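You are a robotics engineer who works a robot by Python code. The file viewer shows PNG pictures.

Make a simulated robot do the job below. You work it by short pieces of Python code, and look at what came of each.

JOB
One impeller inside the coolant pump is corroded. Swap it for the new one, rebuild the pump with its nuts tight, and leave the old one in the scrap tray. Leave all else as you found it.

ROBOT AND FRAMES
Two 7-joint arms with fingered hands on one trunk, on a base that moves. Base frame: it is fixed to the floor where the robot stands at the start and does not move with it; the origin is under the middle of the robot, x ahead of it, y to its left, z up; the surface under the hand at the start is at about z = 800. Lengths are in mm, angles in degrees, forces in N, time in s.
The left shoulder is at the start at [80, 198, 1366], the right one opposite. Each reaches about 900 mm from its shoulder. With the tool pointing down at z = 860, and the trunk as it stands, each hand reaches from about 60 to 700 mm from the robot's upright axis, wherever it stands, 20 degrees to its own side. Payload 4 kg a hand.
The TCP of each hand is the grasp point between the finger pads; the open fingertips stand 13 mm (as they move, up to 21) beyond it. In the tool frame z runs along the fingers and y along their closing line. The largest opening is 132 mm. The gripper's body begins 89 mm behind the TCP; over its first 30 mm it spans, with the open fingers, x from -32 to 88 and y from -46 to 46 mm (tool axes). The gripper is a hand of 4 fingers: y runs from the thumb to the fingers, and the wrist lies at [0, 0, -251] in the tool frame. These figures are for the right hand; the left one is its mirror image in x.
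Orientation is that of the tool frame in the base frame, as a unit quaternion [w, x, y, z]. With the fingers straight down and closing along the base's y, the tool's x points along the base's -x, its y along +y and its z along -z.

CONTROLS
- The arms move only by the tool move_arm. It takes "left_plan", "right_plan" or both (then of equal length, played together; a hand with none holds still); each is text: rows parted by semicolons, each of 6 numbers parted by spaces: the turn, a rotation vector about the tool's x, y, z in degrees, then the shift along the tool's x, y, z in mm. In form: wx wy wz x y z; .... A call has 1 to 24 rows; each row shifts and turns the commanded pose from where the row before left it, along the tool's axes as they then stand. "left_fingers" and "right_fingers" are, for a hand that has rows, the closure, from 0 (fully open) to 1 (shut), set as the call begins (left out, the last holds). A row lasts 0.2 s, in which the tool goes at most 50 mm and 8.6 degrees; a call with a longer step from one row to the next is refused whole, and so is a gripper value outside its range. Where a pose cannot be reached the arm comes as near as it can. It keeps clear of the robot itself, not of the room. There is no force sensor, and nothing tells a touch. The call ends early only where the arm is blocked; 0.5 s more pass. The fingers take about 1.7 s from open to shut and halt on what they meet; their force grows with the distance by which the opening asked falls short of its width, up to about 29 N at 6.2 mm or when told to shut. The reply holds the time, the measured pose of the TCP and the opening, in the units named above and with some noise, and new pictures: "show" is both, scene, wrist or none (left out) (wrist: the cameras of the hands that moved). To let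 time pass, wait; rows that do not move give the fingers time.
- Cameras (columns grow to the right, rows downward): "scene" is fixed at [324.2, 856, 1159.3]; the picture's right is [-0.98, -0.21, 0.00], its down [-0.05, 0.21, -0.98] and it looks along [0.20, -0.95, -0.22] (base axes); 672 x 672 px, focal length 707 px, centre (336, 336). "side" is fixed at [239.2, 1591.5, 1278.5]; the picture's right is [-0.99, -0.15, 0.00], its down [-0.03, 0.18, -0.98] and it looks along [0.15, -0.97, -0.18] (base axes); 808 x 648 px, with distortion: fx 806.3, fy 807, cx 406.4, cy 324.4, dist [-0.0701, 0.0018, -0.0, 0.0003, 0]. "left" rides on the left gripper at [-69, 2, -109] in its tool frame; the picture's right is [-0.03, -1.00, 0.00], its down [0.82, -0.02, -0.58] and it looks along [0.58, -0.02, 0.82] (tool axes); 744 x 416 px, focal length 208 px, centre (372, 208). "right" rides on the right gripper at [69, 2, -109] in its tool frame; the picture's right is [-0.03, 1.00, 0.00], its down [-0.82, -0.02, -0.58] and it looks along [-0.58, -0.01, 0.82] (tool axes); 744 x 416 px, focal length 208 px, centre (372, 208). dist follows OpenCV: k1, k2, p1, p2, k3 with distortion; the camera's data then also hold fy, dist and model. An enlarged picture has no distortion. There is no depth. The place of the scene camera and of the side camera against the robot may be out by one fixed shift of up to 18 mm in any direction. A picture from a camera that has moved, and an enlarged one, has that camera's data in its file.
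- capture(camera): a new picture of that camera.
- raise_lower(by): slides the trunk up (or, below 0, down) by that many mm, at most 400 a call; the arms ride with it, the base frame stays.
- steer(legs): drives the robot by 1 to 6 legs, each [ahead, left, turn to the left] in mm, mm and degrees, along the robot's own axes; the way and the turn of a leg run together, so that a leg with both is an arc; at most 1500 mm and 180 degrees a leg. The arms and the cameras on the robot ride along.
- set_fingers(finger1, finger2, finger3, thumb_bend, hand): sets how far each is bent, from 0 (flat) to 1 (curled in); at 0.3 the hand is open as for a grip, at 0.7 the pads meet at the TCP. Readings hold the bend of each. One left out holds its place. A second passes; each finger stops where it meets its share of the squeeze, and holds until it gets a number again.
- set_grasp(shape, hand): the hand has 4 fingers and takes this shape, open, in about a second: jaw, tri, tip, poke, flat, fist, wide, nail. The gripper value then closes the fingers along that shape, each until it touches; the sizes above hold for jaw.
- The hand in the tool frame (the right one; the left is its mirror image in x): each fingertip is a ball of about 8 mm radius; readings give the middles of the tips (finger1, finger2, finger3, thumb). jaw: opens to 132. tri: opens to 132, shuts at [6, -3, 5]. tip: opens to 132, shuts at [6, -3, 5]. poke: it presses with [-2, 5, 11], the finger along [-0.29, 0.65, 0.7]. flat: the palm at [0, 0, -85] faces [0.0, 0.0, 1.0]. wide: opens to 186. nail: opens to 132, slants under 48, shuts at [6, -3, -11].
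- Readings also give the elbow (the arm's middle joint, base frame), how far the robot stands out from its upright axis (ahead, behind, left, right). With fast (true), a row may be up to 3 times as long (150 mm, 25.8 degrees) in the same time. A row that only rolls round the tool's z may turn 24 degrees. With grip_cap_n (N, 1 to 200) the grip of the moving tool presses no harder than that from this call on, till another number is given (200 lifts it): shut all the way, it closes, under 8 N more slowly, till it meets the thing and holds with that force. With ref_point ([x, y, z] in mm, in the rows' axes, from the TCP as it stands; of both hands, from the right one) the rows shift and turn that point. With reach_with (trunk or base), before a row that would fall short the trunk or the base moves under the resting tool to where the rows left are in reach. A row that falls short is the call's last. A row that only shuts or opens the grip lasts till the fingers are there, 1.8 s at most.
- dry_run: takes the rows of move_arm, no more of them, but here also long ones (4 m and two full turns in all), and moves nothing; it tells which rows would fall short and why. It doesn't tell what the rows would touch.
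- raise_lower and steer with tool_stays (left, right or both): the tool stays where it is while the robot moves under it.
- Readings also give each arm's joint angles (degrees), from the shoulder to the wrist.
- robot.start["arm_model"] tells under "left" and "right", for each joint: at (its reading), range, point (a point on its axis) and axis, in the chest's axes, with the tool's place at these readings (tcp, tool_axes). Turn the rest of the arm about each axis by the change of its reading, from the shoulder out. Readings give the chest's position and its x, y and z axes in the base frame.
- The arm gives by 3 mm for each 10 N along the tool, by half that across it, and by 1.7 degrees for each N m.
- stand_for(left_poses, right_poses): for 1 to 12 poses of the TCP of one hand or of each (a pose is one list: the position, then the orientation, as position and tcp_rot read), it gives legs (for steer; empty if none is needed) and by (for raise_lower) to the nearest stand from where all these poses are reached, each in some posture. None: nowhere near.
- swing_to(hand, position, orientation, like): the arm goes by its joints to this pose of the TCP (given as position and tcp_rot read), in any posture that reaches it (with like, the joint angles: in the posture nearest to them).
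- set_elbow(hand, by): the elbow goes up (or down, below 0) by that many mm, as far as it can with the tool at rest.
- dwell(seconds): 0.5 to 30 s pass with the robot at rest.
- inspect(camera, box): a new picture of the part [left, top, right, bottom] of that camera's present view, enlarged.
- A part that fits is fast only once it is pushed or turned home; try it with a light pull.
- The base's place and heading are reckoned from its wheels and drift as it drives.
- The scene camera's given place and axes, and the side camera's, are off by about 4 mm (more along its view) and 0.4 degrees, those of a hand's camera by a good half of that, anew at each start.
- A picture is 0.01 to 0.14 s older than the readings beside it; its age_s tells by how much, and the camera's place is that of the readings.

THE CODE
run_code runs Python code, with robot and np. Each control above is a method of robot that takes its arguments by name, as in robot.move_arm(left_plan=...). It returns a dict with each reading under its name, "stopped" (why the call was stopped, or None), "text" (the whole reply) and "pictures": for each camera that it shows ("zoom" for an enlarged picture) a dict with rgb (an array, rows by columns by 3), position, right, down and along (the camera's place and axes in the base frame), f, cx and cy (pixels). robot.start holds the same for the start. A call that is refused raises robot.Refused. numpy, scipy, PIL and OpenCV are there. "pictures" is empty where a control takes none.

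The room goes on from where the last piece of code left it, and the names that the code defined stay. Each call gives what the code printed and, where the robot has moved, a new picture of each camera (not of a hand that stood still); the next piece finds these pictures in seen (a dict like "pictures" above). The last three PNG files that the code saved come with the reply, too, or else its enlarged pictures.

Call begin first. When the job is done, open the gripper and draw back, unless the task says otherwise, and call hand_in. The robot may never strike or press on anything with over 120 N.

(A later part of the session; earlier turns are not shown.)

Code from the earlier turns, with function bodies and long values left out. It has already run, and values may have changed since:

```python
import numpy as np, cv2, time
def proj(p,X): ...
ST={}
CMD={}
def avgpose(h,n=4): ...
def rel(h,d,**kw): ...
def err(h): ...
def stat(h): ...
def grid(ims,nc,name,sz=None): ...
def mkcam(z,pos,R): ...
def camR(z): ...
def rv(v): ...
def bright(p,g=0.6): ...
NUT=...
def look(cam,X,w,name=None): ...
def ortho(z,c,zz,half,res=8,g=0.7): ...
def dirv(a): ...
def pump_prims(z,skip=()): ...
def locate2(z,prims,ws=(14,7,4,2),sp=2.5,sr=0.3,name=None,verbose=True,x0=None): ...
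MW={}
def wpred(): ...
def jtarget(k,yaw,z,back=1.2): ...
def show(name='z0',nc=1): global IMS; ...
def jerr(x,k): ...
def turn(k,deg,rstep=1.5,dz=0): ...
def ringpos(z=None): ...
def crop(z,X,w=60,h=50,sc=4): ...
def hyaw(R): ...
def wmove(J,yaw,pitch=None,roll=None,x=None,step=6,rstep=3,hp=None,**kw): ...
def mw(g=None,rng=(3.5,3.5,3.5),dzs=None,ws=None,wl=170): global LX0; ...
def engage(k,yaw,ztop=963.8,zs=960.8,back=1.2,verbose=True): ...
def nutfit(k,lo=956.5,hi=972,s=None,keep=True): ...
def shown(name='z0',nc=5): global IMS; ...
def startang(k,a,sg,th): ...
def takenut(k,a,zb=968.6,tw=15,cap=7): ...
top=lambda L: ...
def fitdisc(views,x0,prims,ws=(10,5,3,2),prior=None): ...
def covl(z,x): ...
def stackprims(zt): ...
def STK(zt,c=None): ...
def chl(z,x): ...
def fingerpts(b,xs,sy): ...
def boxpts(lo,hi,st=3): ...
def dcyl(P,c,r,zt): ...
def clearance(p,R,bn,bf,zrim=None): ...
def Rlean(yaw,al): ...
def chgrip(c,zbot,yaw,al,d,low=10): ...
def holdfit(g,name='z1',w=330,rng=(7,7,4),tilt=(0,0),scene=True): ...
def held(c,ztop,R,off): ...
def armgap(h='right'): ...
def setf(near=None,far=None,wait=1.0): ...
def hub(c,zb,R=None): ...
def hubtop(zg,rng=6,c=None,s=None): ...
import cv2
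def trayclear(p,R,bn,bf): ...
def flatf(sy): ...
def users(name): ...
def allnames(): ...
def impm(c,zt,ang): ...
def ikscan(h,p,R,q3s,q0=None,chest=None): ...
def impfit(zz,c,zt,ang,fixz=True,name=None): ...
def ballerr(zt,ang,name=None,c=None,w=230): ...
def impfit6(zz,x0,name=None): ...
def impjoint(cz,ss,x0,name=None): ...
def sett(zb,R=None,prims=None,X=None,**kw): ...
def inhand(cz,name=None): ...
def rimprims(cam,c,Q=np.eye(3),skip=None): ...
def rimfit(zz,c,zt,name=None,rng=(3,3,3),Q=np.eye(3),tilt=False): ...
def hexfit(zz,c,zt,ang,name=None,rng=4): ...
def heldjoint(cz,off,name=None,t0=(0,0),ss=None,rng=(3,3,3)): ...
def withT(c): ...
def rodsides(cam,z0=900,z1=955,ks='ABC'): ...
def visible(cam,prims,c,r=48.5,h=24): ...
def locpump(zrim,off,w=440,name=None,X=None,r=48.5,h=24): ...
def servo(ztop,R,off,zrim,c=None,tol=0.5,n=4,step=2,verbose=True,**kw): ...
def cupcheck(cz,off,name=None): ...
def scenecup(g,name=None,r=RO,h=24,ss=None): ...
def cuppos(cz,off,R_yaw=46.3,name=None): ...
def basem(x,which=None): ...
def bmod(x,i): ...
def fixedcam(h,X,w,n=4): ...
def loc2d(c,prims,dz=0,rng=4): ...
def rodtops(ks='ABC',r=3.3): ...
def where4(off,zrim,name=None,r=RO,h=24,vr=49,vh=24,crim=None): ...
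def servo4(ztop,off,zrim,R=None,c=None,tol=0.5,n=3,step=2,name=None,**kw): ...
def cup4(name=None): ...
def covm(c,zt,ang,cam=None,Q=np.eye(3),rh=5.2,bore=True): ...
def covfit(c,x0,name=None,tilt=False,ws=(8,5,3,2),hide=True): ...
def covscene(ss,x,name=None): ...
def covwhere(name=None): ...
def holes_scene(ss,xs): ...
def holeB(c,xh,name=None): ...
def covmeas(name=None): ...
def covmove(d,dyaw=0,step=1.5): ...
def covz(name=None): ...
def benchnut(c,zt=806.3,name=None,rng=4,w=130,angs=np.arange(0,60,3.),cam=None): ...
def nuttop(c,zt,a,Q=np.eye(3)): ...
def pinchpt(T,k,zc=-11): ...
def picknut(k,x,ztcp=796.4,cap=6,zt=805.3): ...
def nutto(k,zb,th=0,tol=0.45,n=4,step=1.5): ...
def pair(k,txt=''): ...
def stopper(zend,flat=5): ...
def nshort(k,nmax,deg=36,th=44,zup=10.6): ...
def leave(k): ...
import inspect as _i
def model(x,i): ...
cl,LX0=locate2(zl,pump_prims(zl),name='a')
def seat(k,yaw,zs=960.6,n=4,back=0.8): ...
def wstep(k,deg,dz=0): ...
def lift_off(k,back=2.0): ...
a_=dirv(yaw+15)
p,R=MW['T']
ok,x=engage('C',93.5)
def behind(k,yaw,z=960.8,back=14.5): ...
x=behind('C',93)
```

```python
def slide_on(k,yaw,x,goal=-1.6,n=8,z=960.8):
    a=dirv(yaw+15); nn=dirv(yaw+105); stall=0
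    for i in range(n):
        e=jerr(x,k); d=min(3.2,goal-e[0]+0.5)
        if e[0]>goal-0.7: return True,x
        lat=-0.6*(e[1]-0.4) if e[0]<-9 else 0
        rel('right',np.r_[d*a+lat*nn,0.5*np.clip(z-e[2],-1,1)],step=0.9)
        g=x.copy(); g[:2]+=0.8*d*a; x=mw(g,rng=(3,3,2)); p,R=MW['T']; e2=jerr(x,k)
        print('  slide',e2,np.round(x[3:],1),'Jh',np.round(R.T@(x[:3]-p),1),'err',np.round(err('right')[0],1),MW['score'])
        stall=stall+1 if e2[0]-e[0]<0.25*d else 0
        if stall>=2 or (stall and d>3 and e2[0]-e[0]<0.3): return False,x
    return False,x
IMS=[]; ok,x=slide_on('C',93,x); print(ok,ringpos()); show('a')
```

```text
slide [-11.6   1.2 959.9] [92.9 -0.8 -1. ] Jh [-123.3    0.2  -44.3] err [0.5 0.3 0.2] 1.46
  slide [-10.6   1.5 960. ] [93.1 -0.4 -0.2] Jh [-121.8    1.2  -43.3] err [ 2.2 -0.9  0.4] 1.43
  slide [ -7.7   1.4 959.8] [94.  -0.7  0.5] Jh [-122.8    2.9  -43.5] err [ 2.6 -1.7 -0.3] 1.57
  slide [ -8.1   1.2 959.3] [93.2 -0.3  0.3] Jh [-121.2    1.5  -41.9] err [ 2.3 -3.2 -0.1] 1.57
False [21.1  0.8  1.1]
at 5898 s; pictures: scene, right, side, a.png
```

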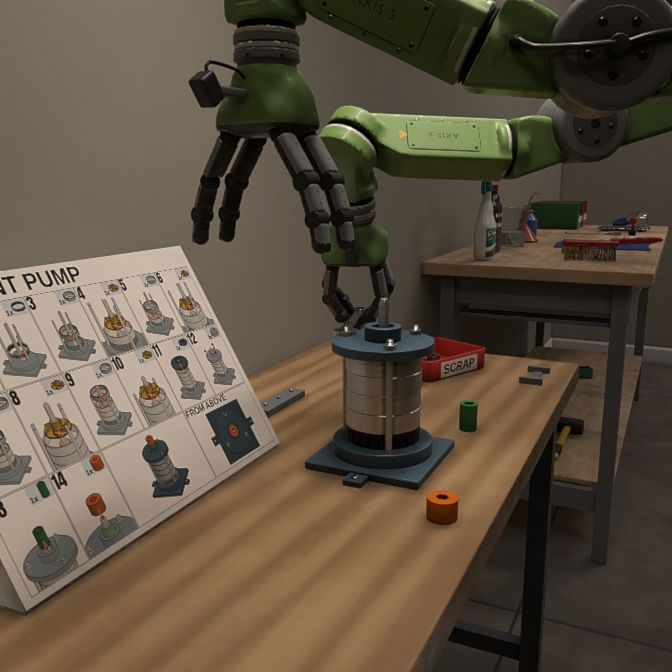

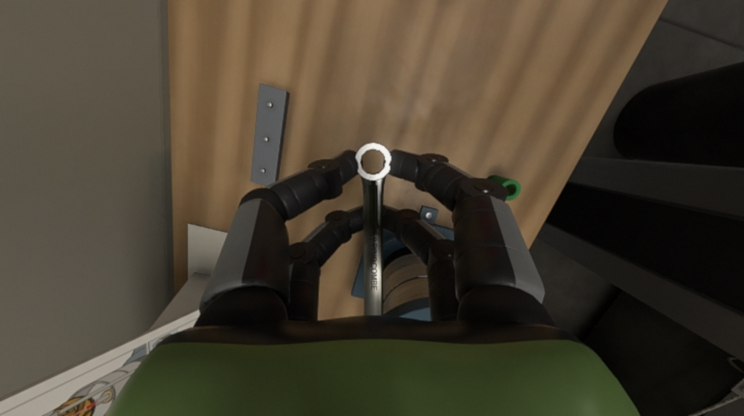

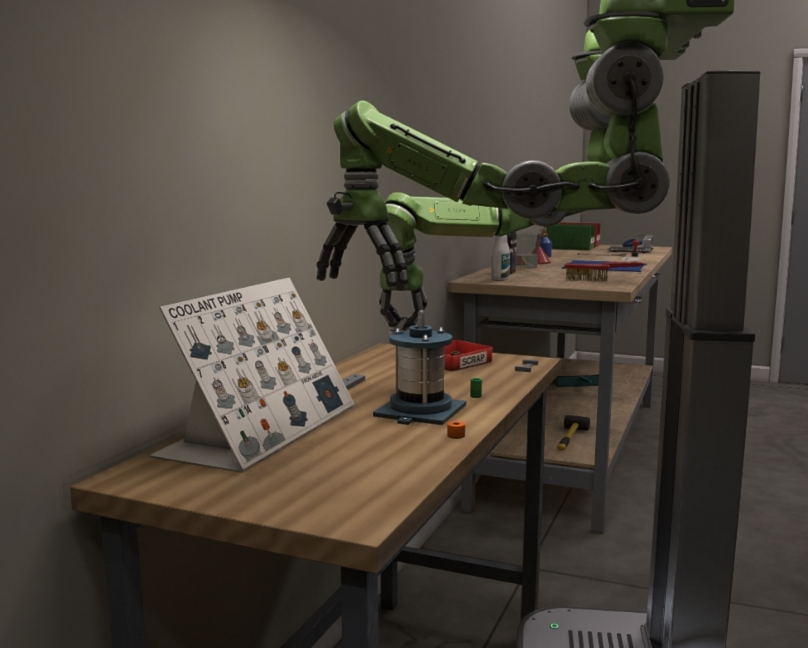

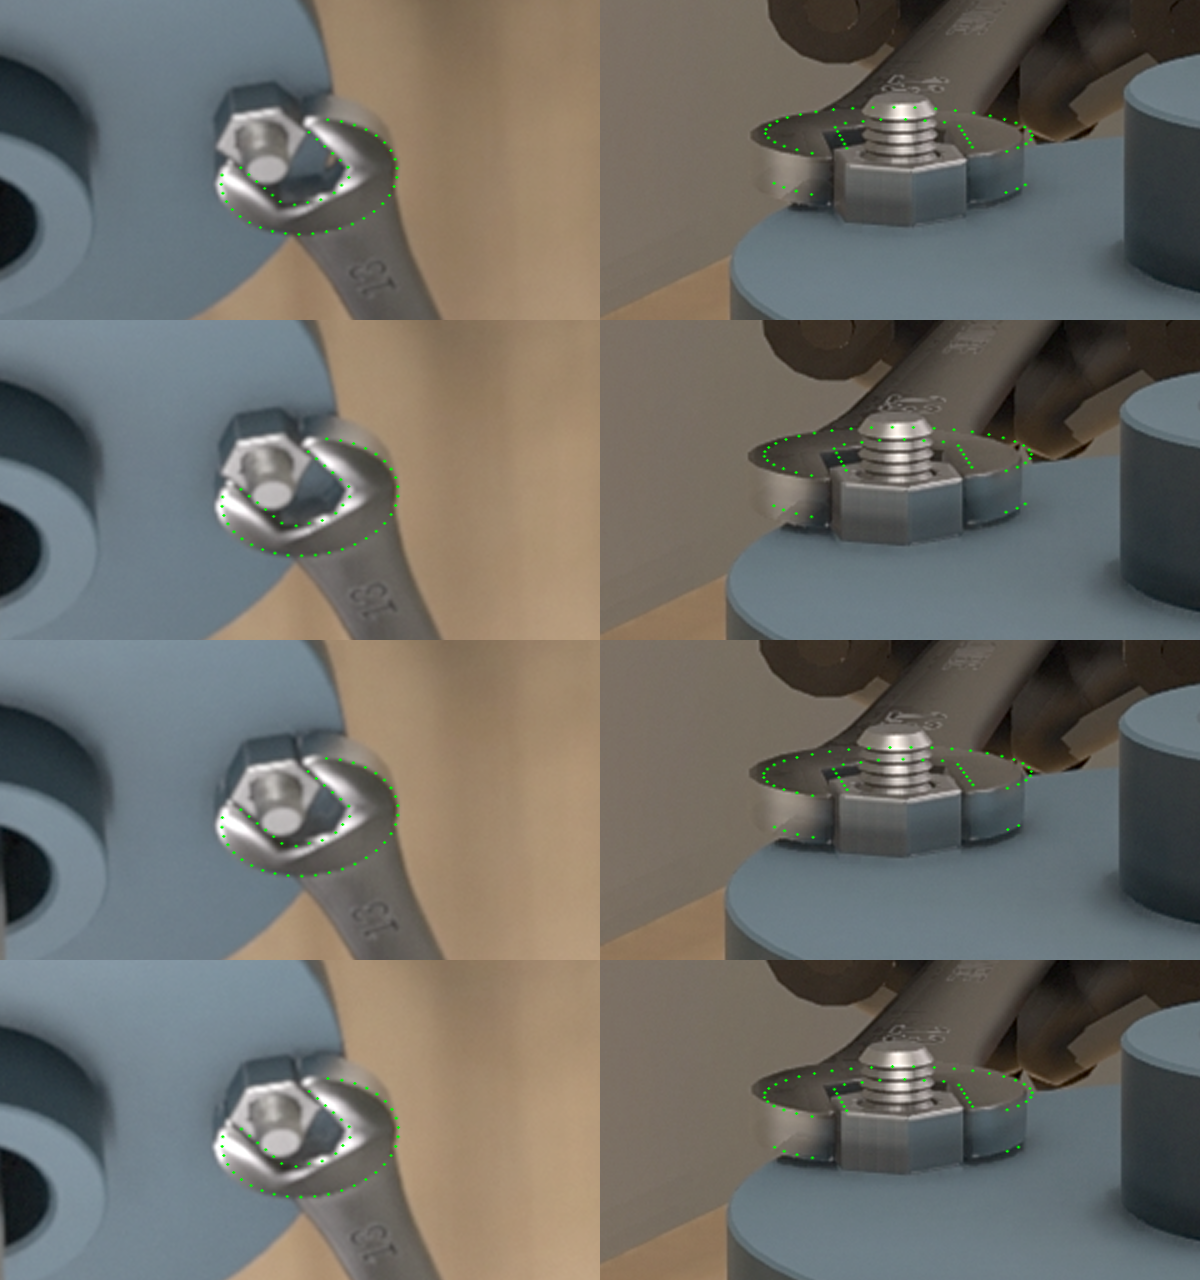

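```python
a_=dirv(108); n_=dirv(198)
rel('right',np.r_[-3*a_,0.7],step=0.9)
zl=look('left',[*NUT['C'],963],170); cl,LX0=locate2(zl,pump_prims(zl),verbose=False,x0=LX0,ws=(8,4,2))
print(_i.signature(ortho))
z2=look('left',[*NUT['C'],963],70); c2=mkcam(z2,z2['position']+LX0[:3],rv(LX0[3:])@camR(z2))
def orth(cam,c,z,half=22,sc=20):
    g=np.arange(-half,half,1/sc); X,Y=np.meshgrid(g,-g); P=np.stack([c[0]+X,c[1]+Y,np.full_like(X,z)],-1).reshape(-1,3)
    uv=proj(cam,P).reshape(len(g),len(g),2).astype(np.float32)
    return cv2.remap(cam['rgb'],uv[...,0],uv[...,1],cv2.INTER_CUBIC)
im=orth(c2,NUT['C']+[2,-6],963.4); cv2.imwrite('a.png',bright(im)[:,:,::-1])
s=look('scene',[*NUT['C'],963],112); cv2.imwrite('b.png',crop(s,[*NUT['C'],963],100,60,6)[:,:,::-1]); stat('right')
```

```text
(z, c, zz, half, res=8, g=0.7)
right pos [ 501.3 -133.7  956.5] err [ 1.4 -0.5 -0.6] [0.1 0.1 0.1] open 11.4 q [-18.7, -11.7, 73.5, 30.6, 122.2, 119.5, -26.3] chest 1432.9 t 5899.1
at 5899 s; pictures: scene, side, a.png, b.png
```

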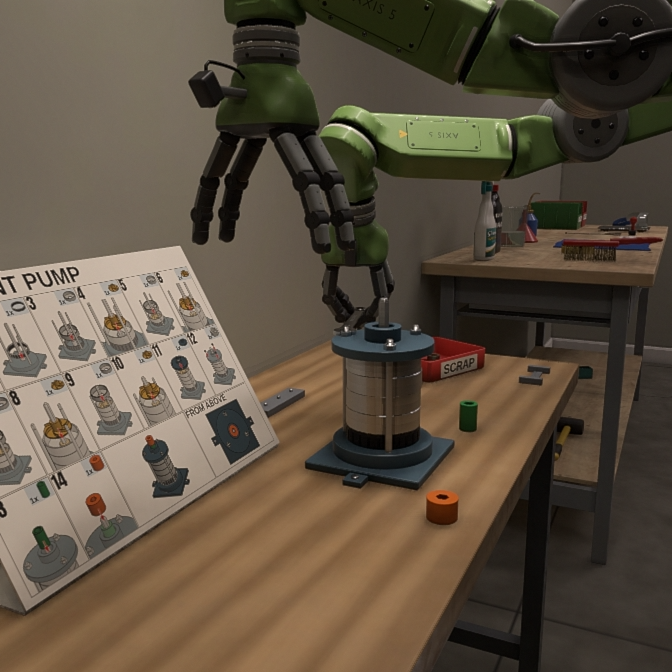

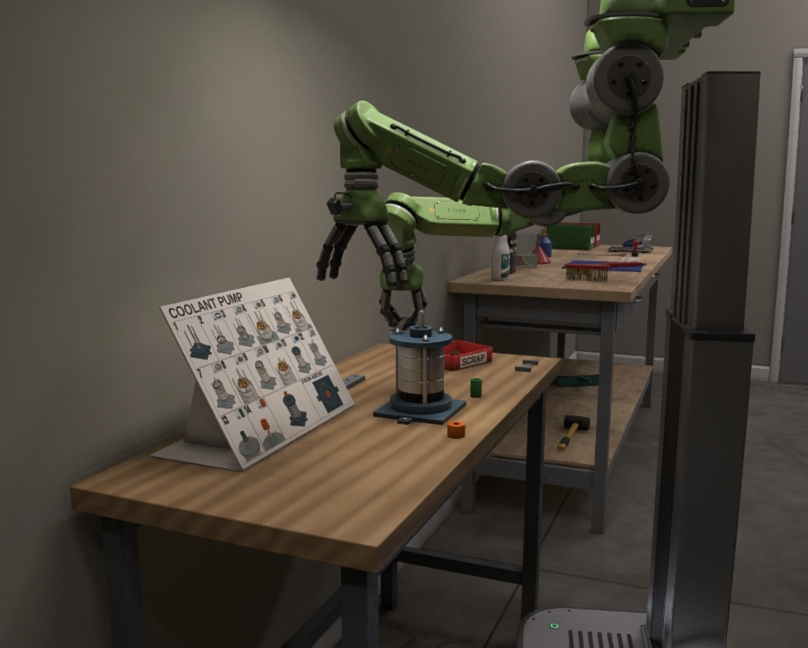

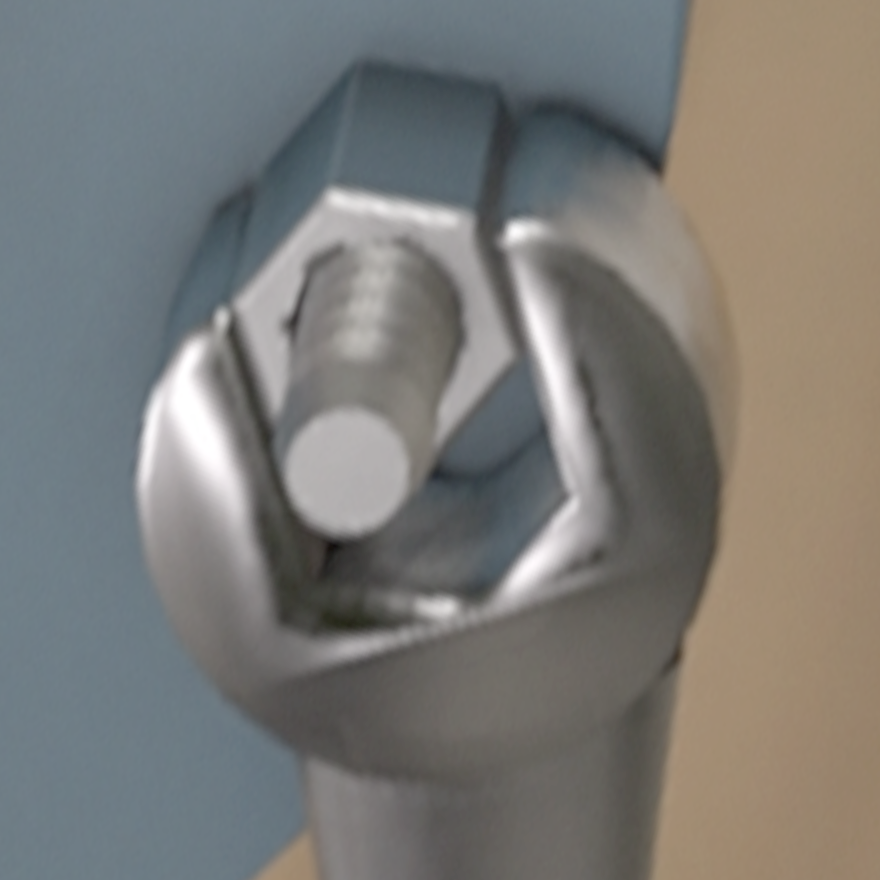

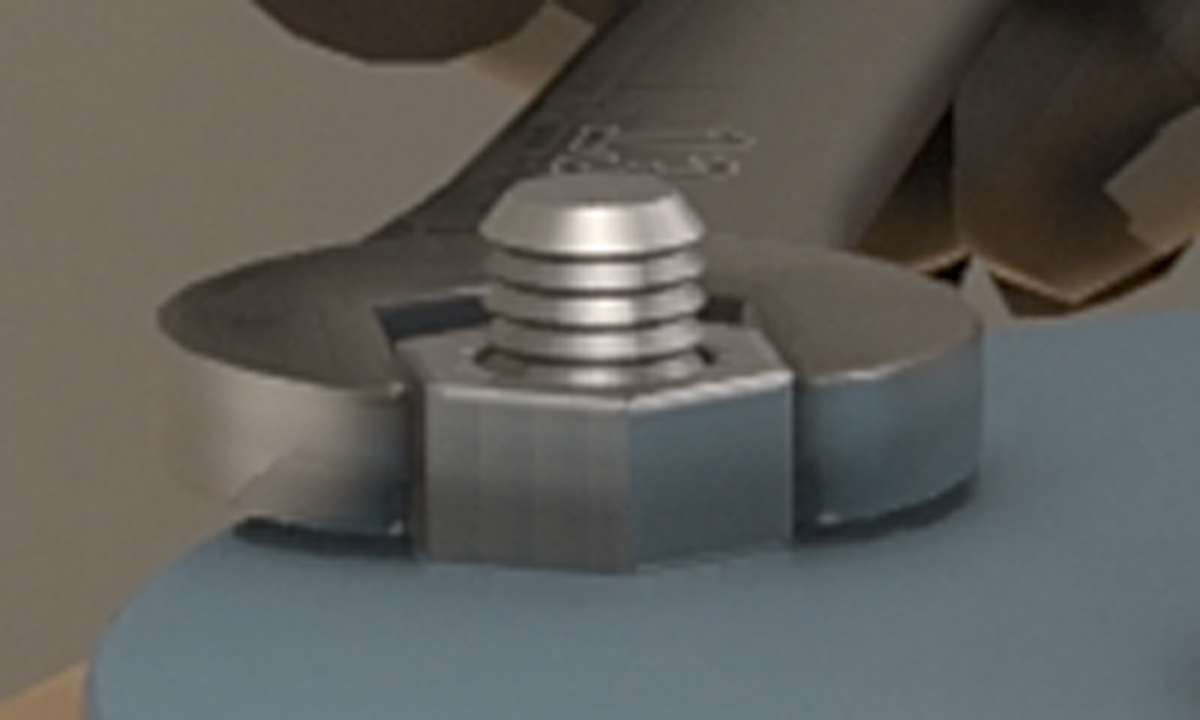

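```python
IMS=[]; turn('C',4,rstep=1); rel('right',np.r_[1.0*n_,0],step=1)
x=mw(np.r_[jtarget('C',97,960.3,8),97,0,0],rng=(3,3,2)); p,R=MW['T']; print(jerr(x,'C'),x[3:],R.T@(x[:3]-p))
ok,x=slide_on('C',97,x); print(ok,ringpos()); show('a')
z2=look('left',[*NUT['C'],963],70); c2=mkcam(z2,z2['position']+LX0[:3],rv(LX0[3:])@camR(z2))
im=orth(c2,NUT['C']+[2,-6],963.4); cv2.imwrite('b.png',bright(im)[:,:,::-1])
```

```text
[ -5.    0.  961.6] [97.3 -0.5 -0.5] [-123.     1.4  -42.6]
  slide [ -4.8   1.2 959.7] [96.6 -0.4 -0.3] Jh [-121.4    0.4  -42.1] err [ 1.  -0.5 -1. ] 1.46
False [20.4  1.   1.1]
at 5902 s; pictures: scene, right, side, a.png, b.png
```

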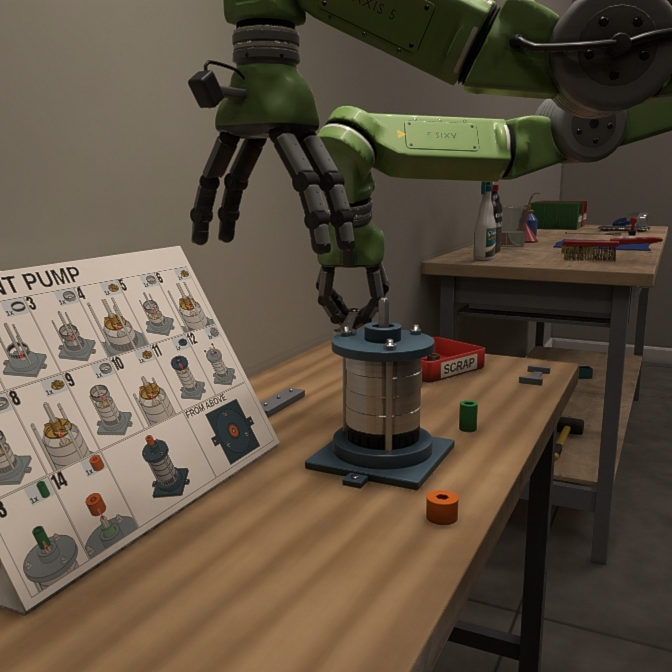

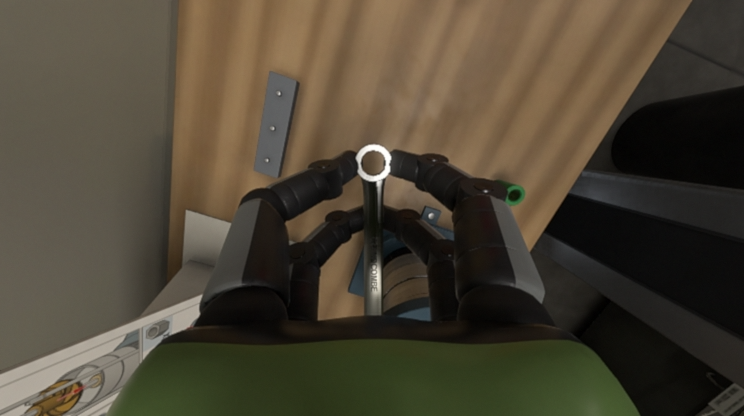

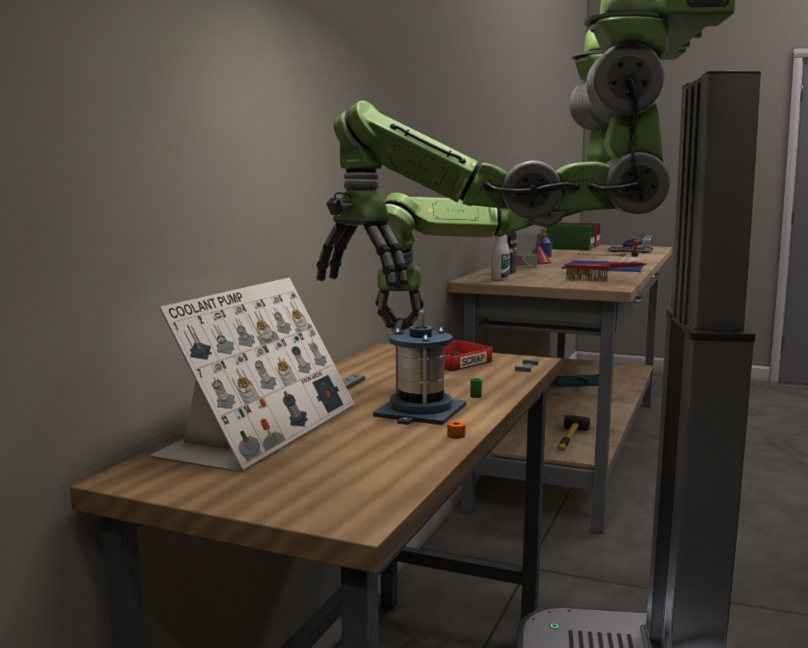

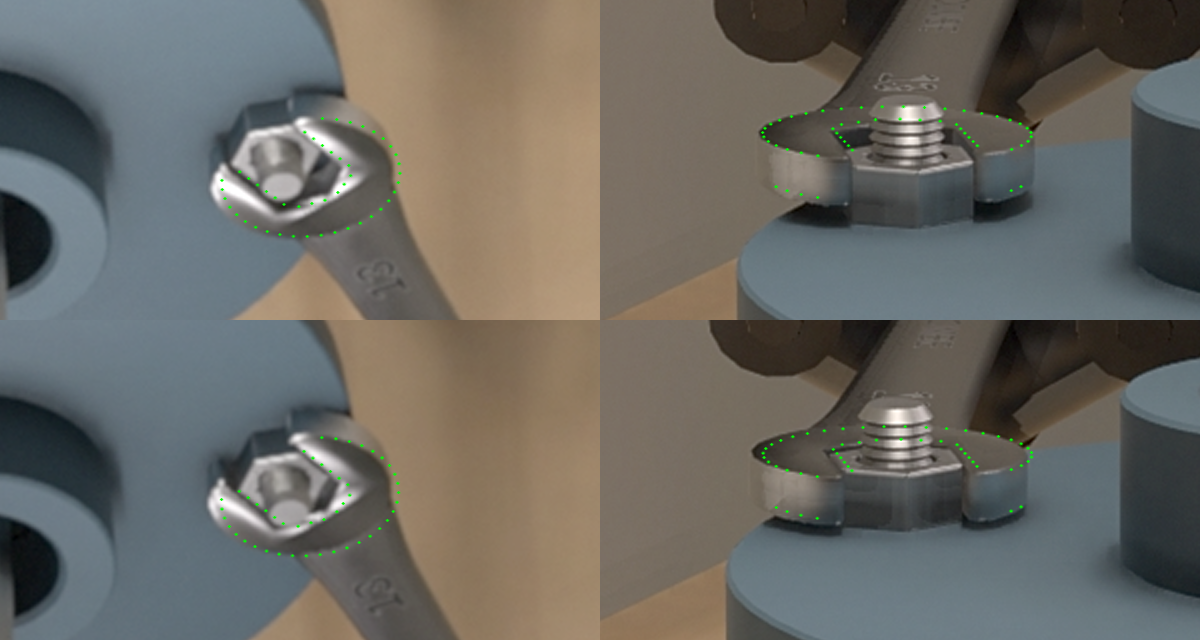

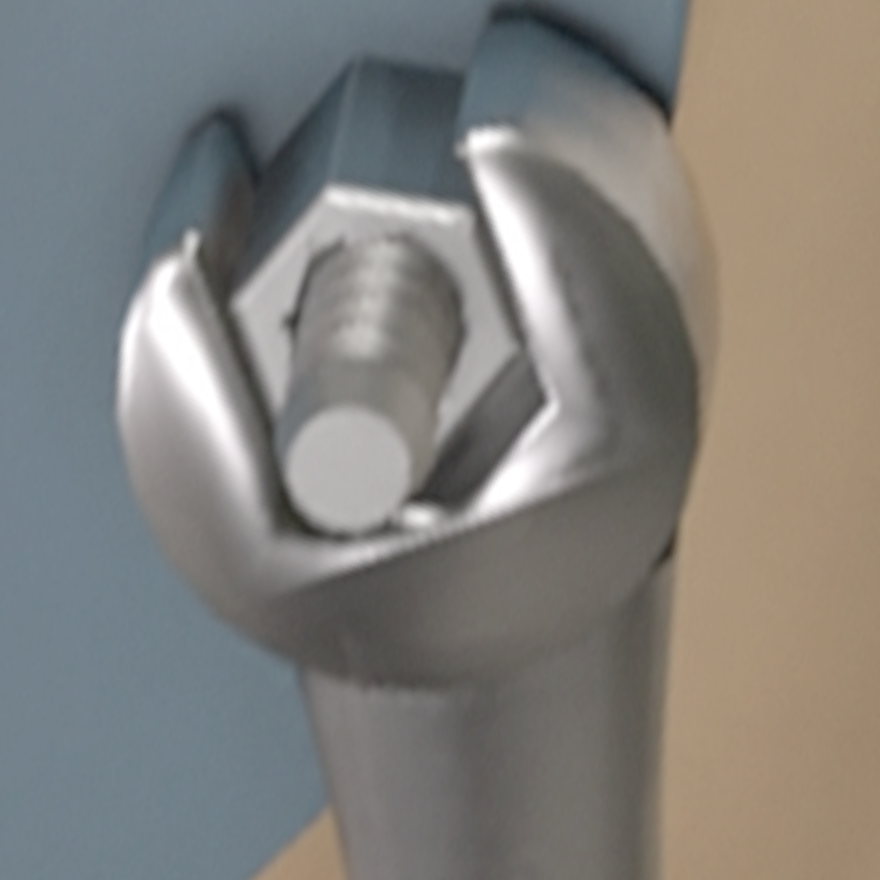

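```python
def orthn(k,txt='',half=18,sc=11):
    z2=look('left',[*NUT[k],963],70); c2=mkcam(z2,z2['position']+LX0[:3],rv(LX0[3:])@camR(z2))
    im=np.ascontiguousarray(bright(orth(c2,NUT[k],963.4,half,sc))); cv2.putText(im,txt,(5,22),0,0.7,(255,255,0),2); return im
OI=[]
def wstep(k,deg,dz=0):
    turn(k,deg,rstep=1.5,dz=dz); yaw=hyaw(CMD['right'][1])
    p,R=avgpose('right',3); e=p-CMD['right'][0]; dr=(hyaw(R)-yaw+180)%360-180
    rg=ringpos(); OI.append(orthn(k,'%s %.0f'%(k,yaw)))
    print('cmd yaw %.1f | arm lag n %.1f a %.1f z %.1f yawerr %.1f | ring'%(yaw,e[:2]@dirv(yaw+90),e[:2]@dirv(yaw),e[2],dr),np.round(rg,2),'tips y',[t[1] for t in ST['right_fingertips']])
    return e[:2]@dirv(yaw+90),rg[1]
rel('right',np.r_[1.0*dirv(112),0],step=1)
l0=wstep('C',0.01)
for i in range(4):
    l=wstep('C',-10)
    if l[1]<l0[1]-2.0 or l[0]<l0[0]-3.5: print('resistance'); break
grid(OI,3,'a')
```

```text
cmd yaw -263.0 | arm lag n -1.5 a -0.4 z -0.8 yawerr -0.4 | ring [20.4  1.   0.9] tips y [14.9, 2.6, -4.1, -13.3]
cmd yaw 87.0 | arm lag n -1.8 a 0.5 z -1.3 yawerr -0.0 | ring [20.4  0.8  1. ] tips y [14.9, 2.6, -4.1, -13.3]
cmd yaw 77.0 | arm lag n -2.3 a -0.3 z 0.1 yawerr -0.3 | ring [20.3  0.8  1.1] tips y [14.9, 2.6, -4.1, -13.3]
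cmd yaw 67.0 | arm lag n -1.7 a -0.0 z -1.2 yawerr -0.1 | ring [20.7  0.8  0.9] tips y [14.9, 2.6, -4.1, -13.3]
cmd yaw 57.0 | arm lag n -0.6 a 1.6 z -1.1 yawerr -0.2 | ring [20.8  0.8  0.5] tips y [14.9, 2.6, -4.1, -12.4]
at 5918 s; pictures: scene, right, side, a.png
```

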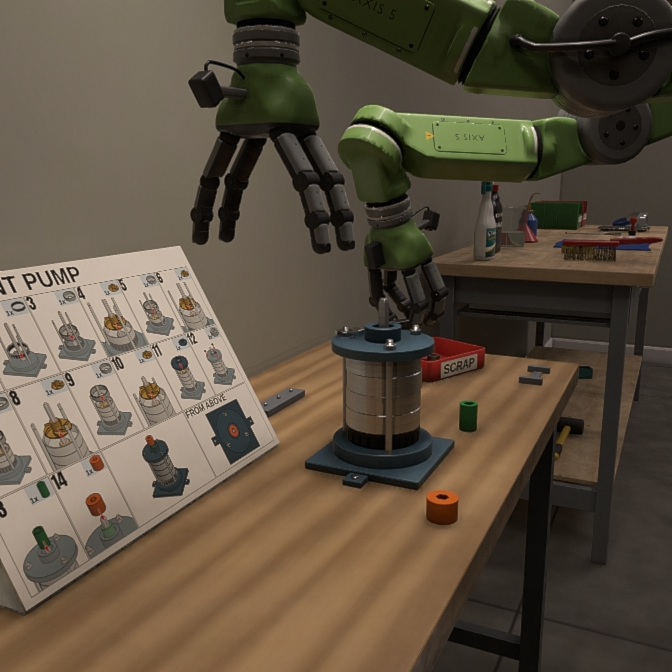

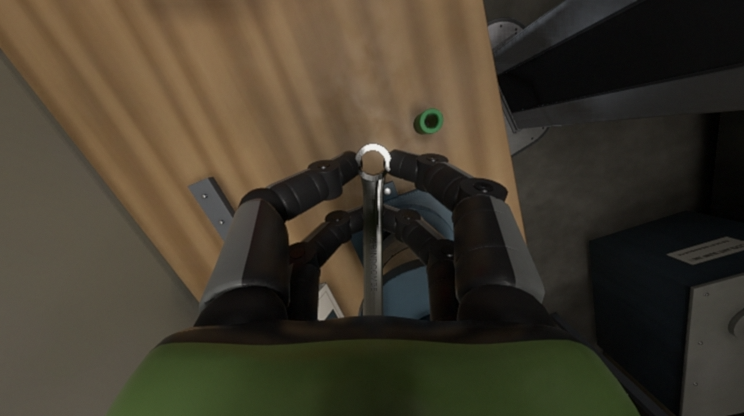

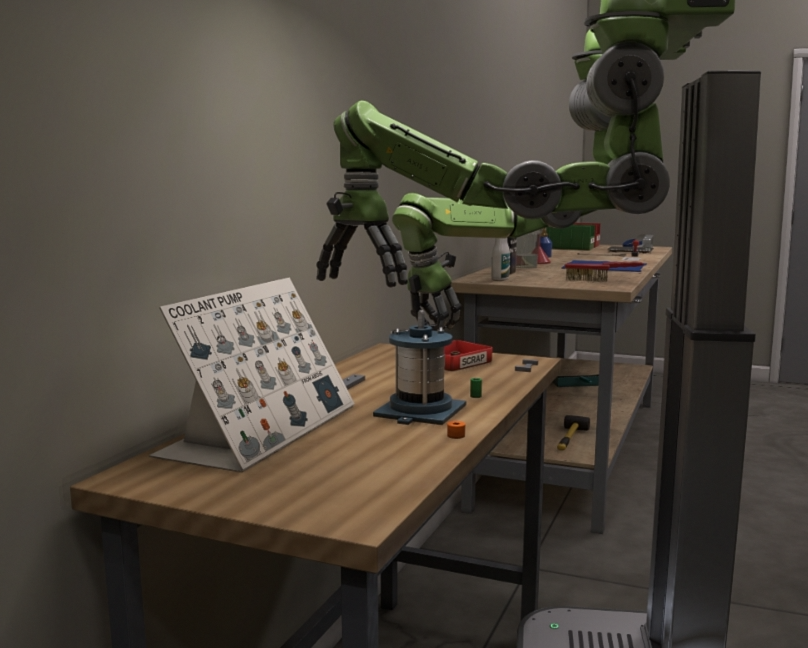

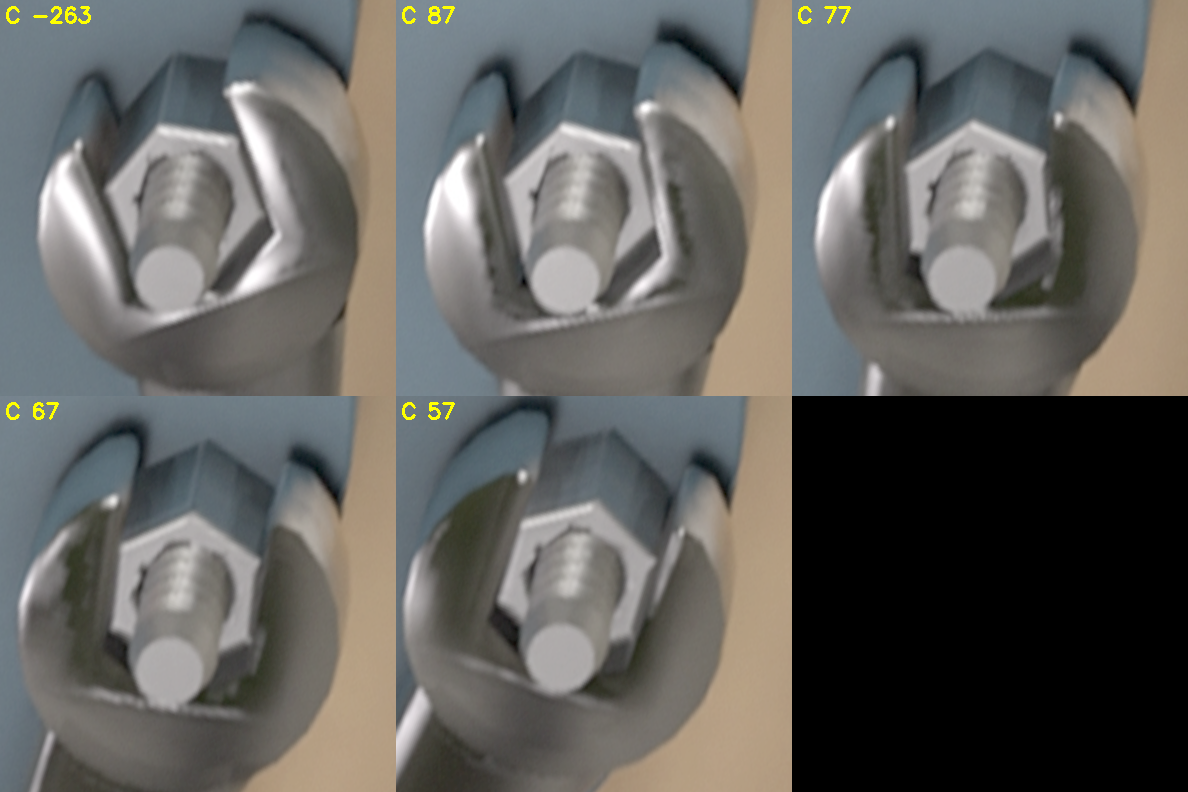

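```python
def gripimg():
    z=robot.inspect(camera='right',box=[312,130,436,320])['pictures']['zoom']['rgb']; return z
def shankpos(z,rows=(0.45,0.6,0.75,0.9)):
    return z
GI=[gripimg()]; print(GI[0].shape)
for i in range(2):
    l=wstep('C',-10); GI.append(gripimg())
l=wstep('C',3.5); GI.append(gripimg())
cv2.imwrite('b.png',np.hstack([bright(g) for g in GI])[:,:,::-1]); grid(OI[-3:],3,'a')
```

```text
(416, 744, 3)
cmd yaw 47.0 | arm lag n -1.6 a 0.8 z -1.8 yawerr -0.0 | ring [21.   0.8  0.2] tips y [14.9, 2.6, -4.1, -12.4]
cmd yaw 37.0 | arm lag n 0.5 a 0.5 z -1.1 yawerr -0.2 | ring [21.   0.8  0.6] tips y [14.9, 2.6, -4.1, -12.4]
cmd yaw 40.5 | arm lag n 0.0 a 0.7 z -0.7 yawerr -0.2 | ring [21.2  1.   0.3] tips y [14.9, 2.6, -4.1, -13.2]
at 5927 s; pictures: scene, right, side, a.png
```

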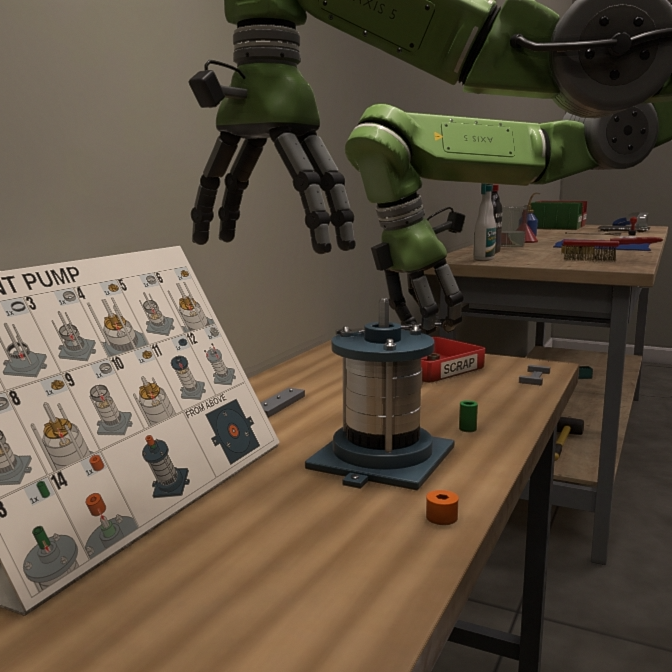

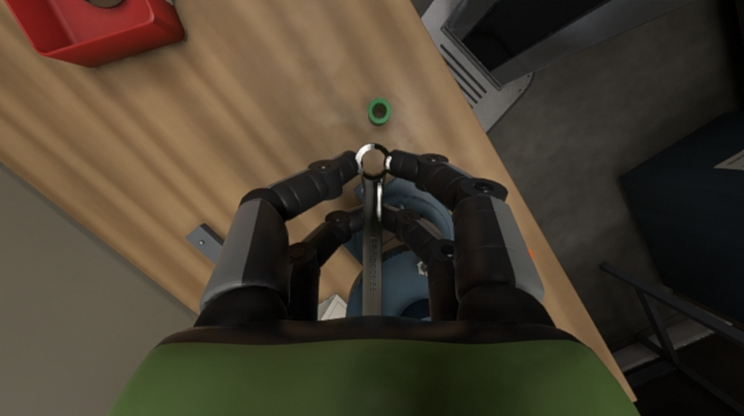

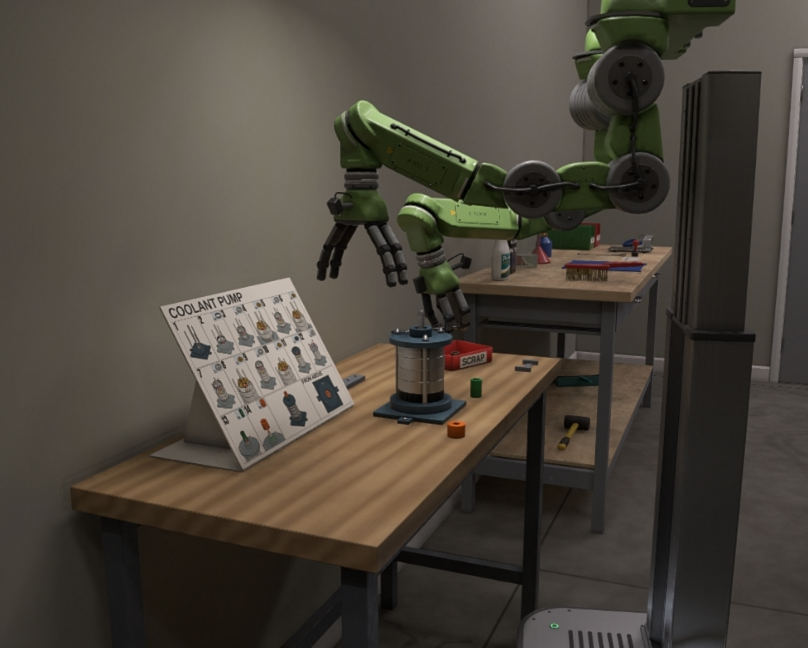

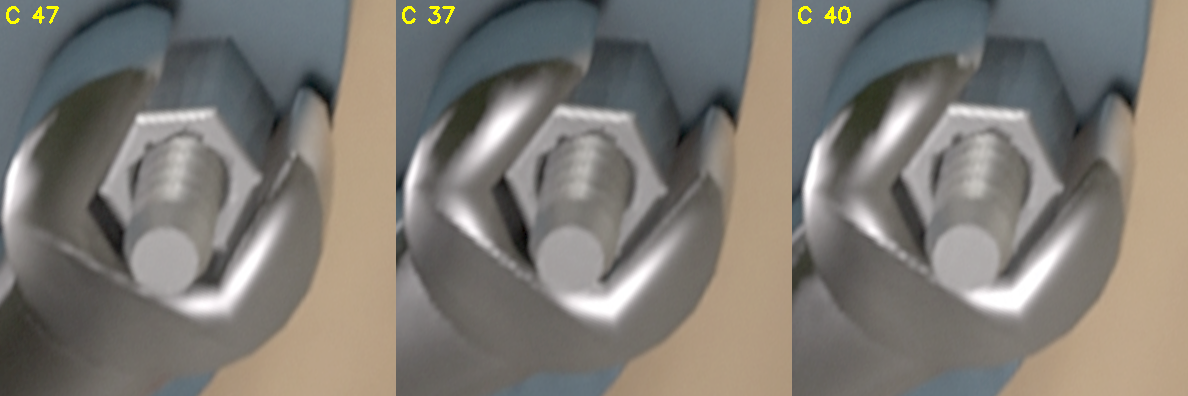

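```python
grid([bright(g) for g in GI],2,'b')
def shift(a,b,box):
    l,t,r,bb=box; A=cv2.cvtColor(a,cv2.COLOR_RGB2GRAY).astype(np.float32); B=cv2.cvtColor(b,cv2.COLOR_RGB2GRAY).astype(np.float32)
    gA=np.abs(cv2.Sobel(cv2.GaussianBlur(A,(0,0),1),cv2.CV_32F,1,0)); gB=np.abs(cv2.Sobel(cv2.GaussianBlur(B,(0,0),1),cv2.CV_32F,1,0))
    m=cv2.matchTemplate(gB[t-6:bb+6,l-8:r+8],gA[t:bb,l:r],cv2.TM_CCOEFF_NORMED); j,i=np.unravel_index(m.argmax(),m.shape)
    i=np.clip(i,1,m.shape[1]-2); d=(m[j,i-1]-m[j,i+1])/(2*(m[j,i-1]-2*m[j,i]+m[j,i+1])); return round(i-8+d,2),j-6,round(float(m.max()),2)
for g in GI[:3]: print(shift(GI[3],g,(340,200,400,300)), shift(GI[3],g,(340,330,400,400)))
```

```text
(np.float64(0.87), np.int64(-6), 0.39) (np.float64(1.9), np.int64(6), 0.59)
(np.float64(1.02), np.int64(1), 0.71) (np.float64(1.74), np.int64(6), 0.81)
(np.float64(0.19), np.int64(0), 0.88) (np.float64(0.73), np.int64(0), 0.95)
at 5927 s; pictures: b.png
```

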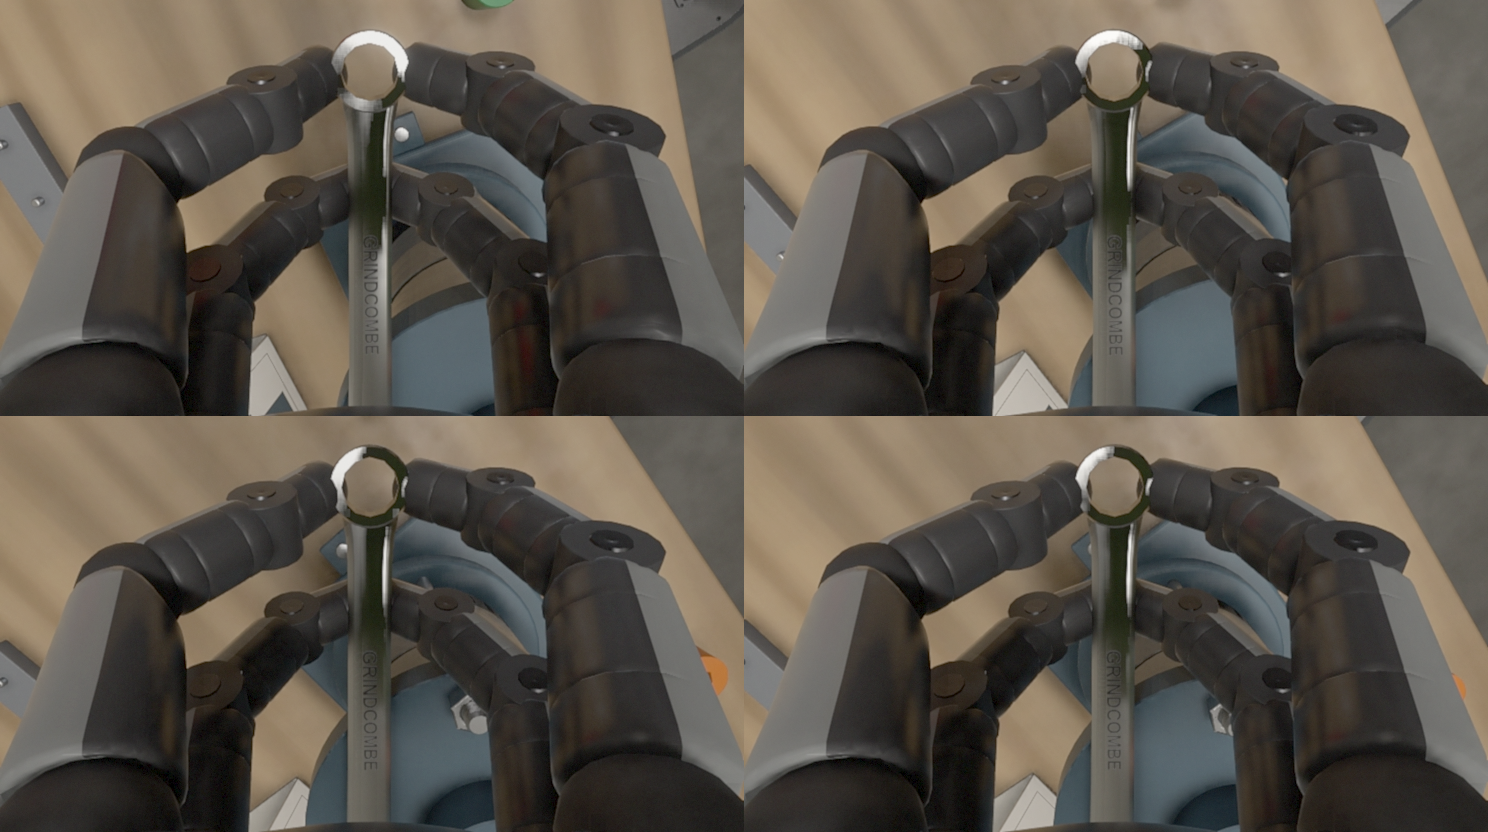

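```python
import os,glob
from PIL import Image
print(os.getcwd()); fs=sorted(glob.glob('*.png')); print(len(fs), fs[:12], fs[-12:])
zs=[f for f in fs if 'zoom' in f]; print(len(zs))
if zs:
    im=Image.open(zs[0]); print(zs[0],im.size,im.info)
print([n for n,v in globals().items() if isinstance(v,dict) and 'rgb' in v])
```

```text
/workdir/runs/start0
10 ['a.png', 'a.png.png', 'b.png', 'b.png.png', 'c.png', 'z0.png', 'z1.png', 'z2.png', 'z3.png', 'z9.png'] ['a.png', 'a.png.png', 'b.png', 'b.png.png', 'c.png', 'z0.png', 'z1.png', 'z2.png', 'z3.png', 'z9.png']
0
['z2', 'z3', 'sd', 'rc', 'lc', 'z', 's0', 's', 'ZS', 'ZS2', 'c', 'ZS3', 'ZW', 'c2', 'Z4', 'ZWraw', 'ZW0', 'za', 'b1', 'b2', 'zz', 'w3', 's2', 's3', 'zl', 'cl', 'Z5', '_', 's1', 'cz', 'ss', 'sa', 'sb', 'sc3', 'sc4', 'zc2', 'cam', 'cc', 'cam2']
at 5927 s; pictures: none, as the robot has not moved
```

```python
ims=[]
for n,v in list(globals().items()):
    if isinstance(v,dict) and 'rgb' in v and 'position' in v:
        try:
            h,w=v['rgb'].shape[:2]; uv=[proj(v,[*NUT[k],962]) for k in 'ABC']
            ins=[bool(20<u[0]<w-20 and 20<u[1]<h-20) for u in uv]
            print(n,np.round(v['position']),round(v['f']),ins)
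            if any(ins) and v['position'][1]>800 and v['f']>2000:
                t=cv2.resize(v['rgb'],(336,336)); t=np.ascontiguousarray(t); cv2.putText(t,n,(5,22),0,0.7,(255,255,0),2); ims.append(t)
        except Exception as e: print(n,'x',e)
grid(ims,5,'a')
```

```text
z2 [ 546.  286. 1214.] 2213 [False, False, True]
z3 [465. 136. 922.] 1192 [False, False, False]
sd [ 238. 1593. 1277.] 4820 [True, True, True]
rc [ 270. -187. 1096.] 208 [True, True, True]
lc [ 416.  176. 1097.] 208 [True, True, False]
z [ 437.   16. 1085.] 468 [True, False, False]
s0 [ 321.  867. 1156.] 3960 [True, True, False]
s [ 321.  867. 1156.] 4242 [True, False, True]
ZS [ 324.  856. 1159.] 2970 [True, True, True]
ZS2 [ 324.  856. 1159.] 4242 [True, True, True]
c [ 440.   16. 1076.] 468 [True, False, False]
ZS3 [ 324.  856. 1159.] 2795 [True, False, False]
ZW [ 323.  857. 1158.] 4242 [False, False, False]
c2 [ 548.  286. 1213.] 2213 [False, False, True]
Z4 [ 324.  856. 1159.] 4242 [False, False, False]
ZWraw [ 324.  856. 1159.] 4242 [False, False, False]
ZW0 [ 324.  856. 1159.] 4242 [False, False, False]
za [ 444. -256.  910.] 1186 [False, False, False]
b1 [ 321.  867. 1156.] 4242 [False, False, False]
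b2 [ 321.  867. 1156.] 4242 [False, False, False]
zz [ 373.   -9. 1112.] 2213 [False, True, False]
w3 [ 278. -189.  982.] 1186 [False, False, False]
s2 [ 321.  867. 1156.] 4242 [False, False, False]
s3 [ 321.  867. 1156.] 4242 [False, False, False]
zl [ 546.  285. 1214.] 911 [True, True, True]
cl [ 550.  285. 1213.] 911 [True, True, True]
Z5 [ 324.  856. 1159.] 4242 [True, True, True]
_ [ 438.   18. 1090.] 1186 [True, False, False]
s1 [ 321.  867. 1156.] 2970 [False, False, True]
cz [ 372.   12. 1166.] 298 [True, True, True]
ss [ 321.  867. 1156.] 3801 [True, True, True]
sa [ 321.  867. 1156.] 4242 [True, True, True]
sb [ 321.  867. 1156.] 4242 [True, True, True]
sc3 [ 321.  867. 1156.] 4242 [True, True, True]
sc4 [ 321.  867. 1156.] 4242 [True, True, True]
zc2 [ 372.   -3. 1155.] 468 [True, True, True]
cam [ 518. -156.  935.] 773 [False, False, False]
cc [ 436.   16. 1085.] 468 [True, False, False]
cam2 [ 517. -157.  961.] 469 [False, False, False]
at 5927 s; pictures: a.png
```

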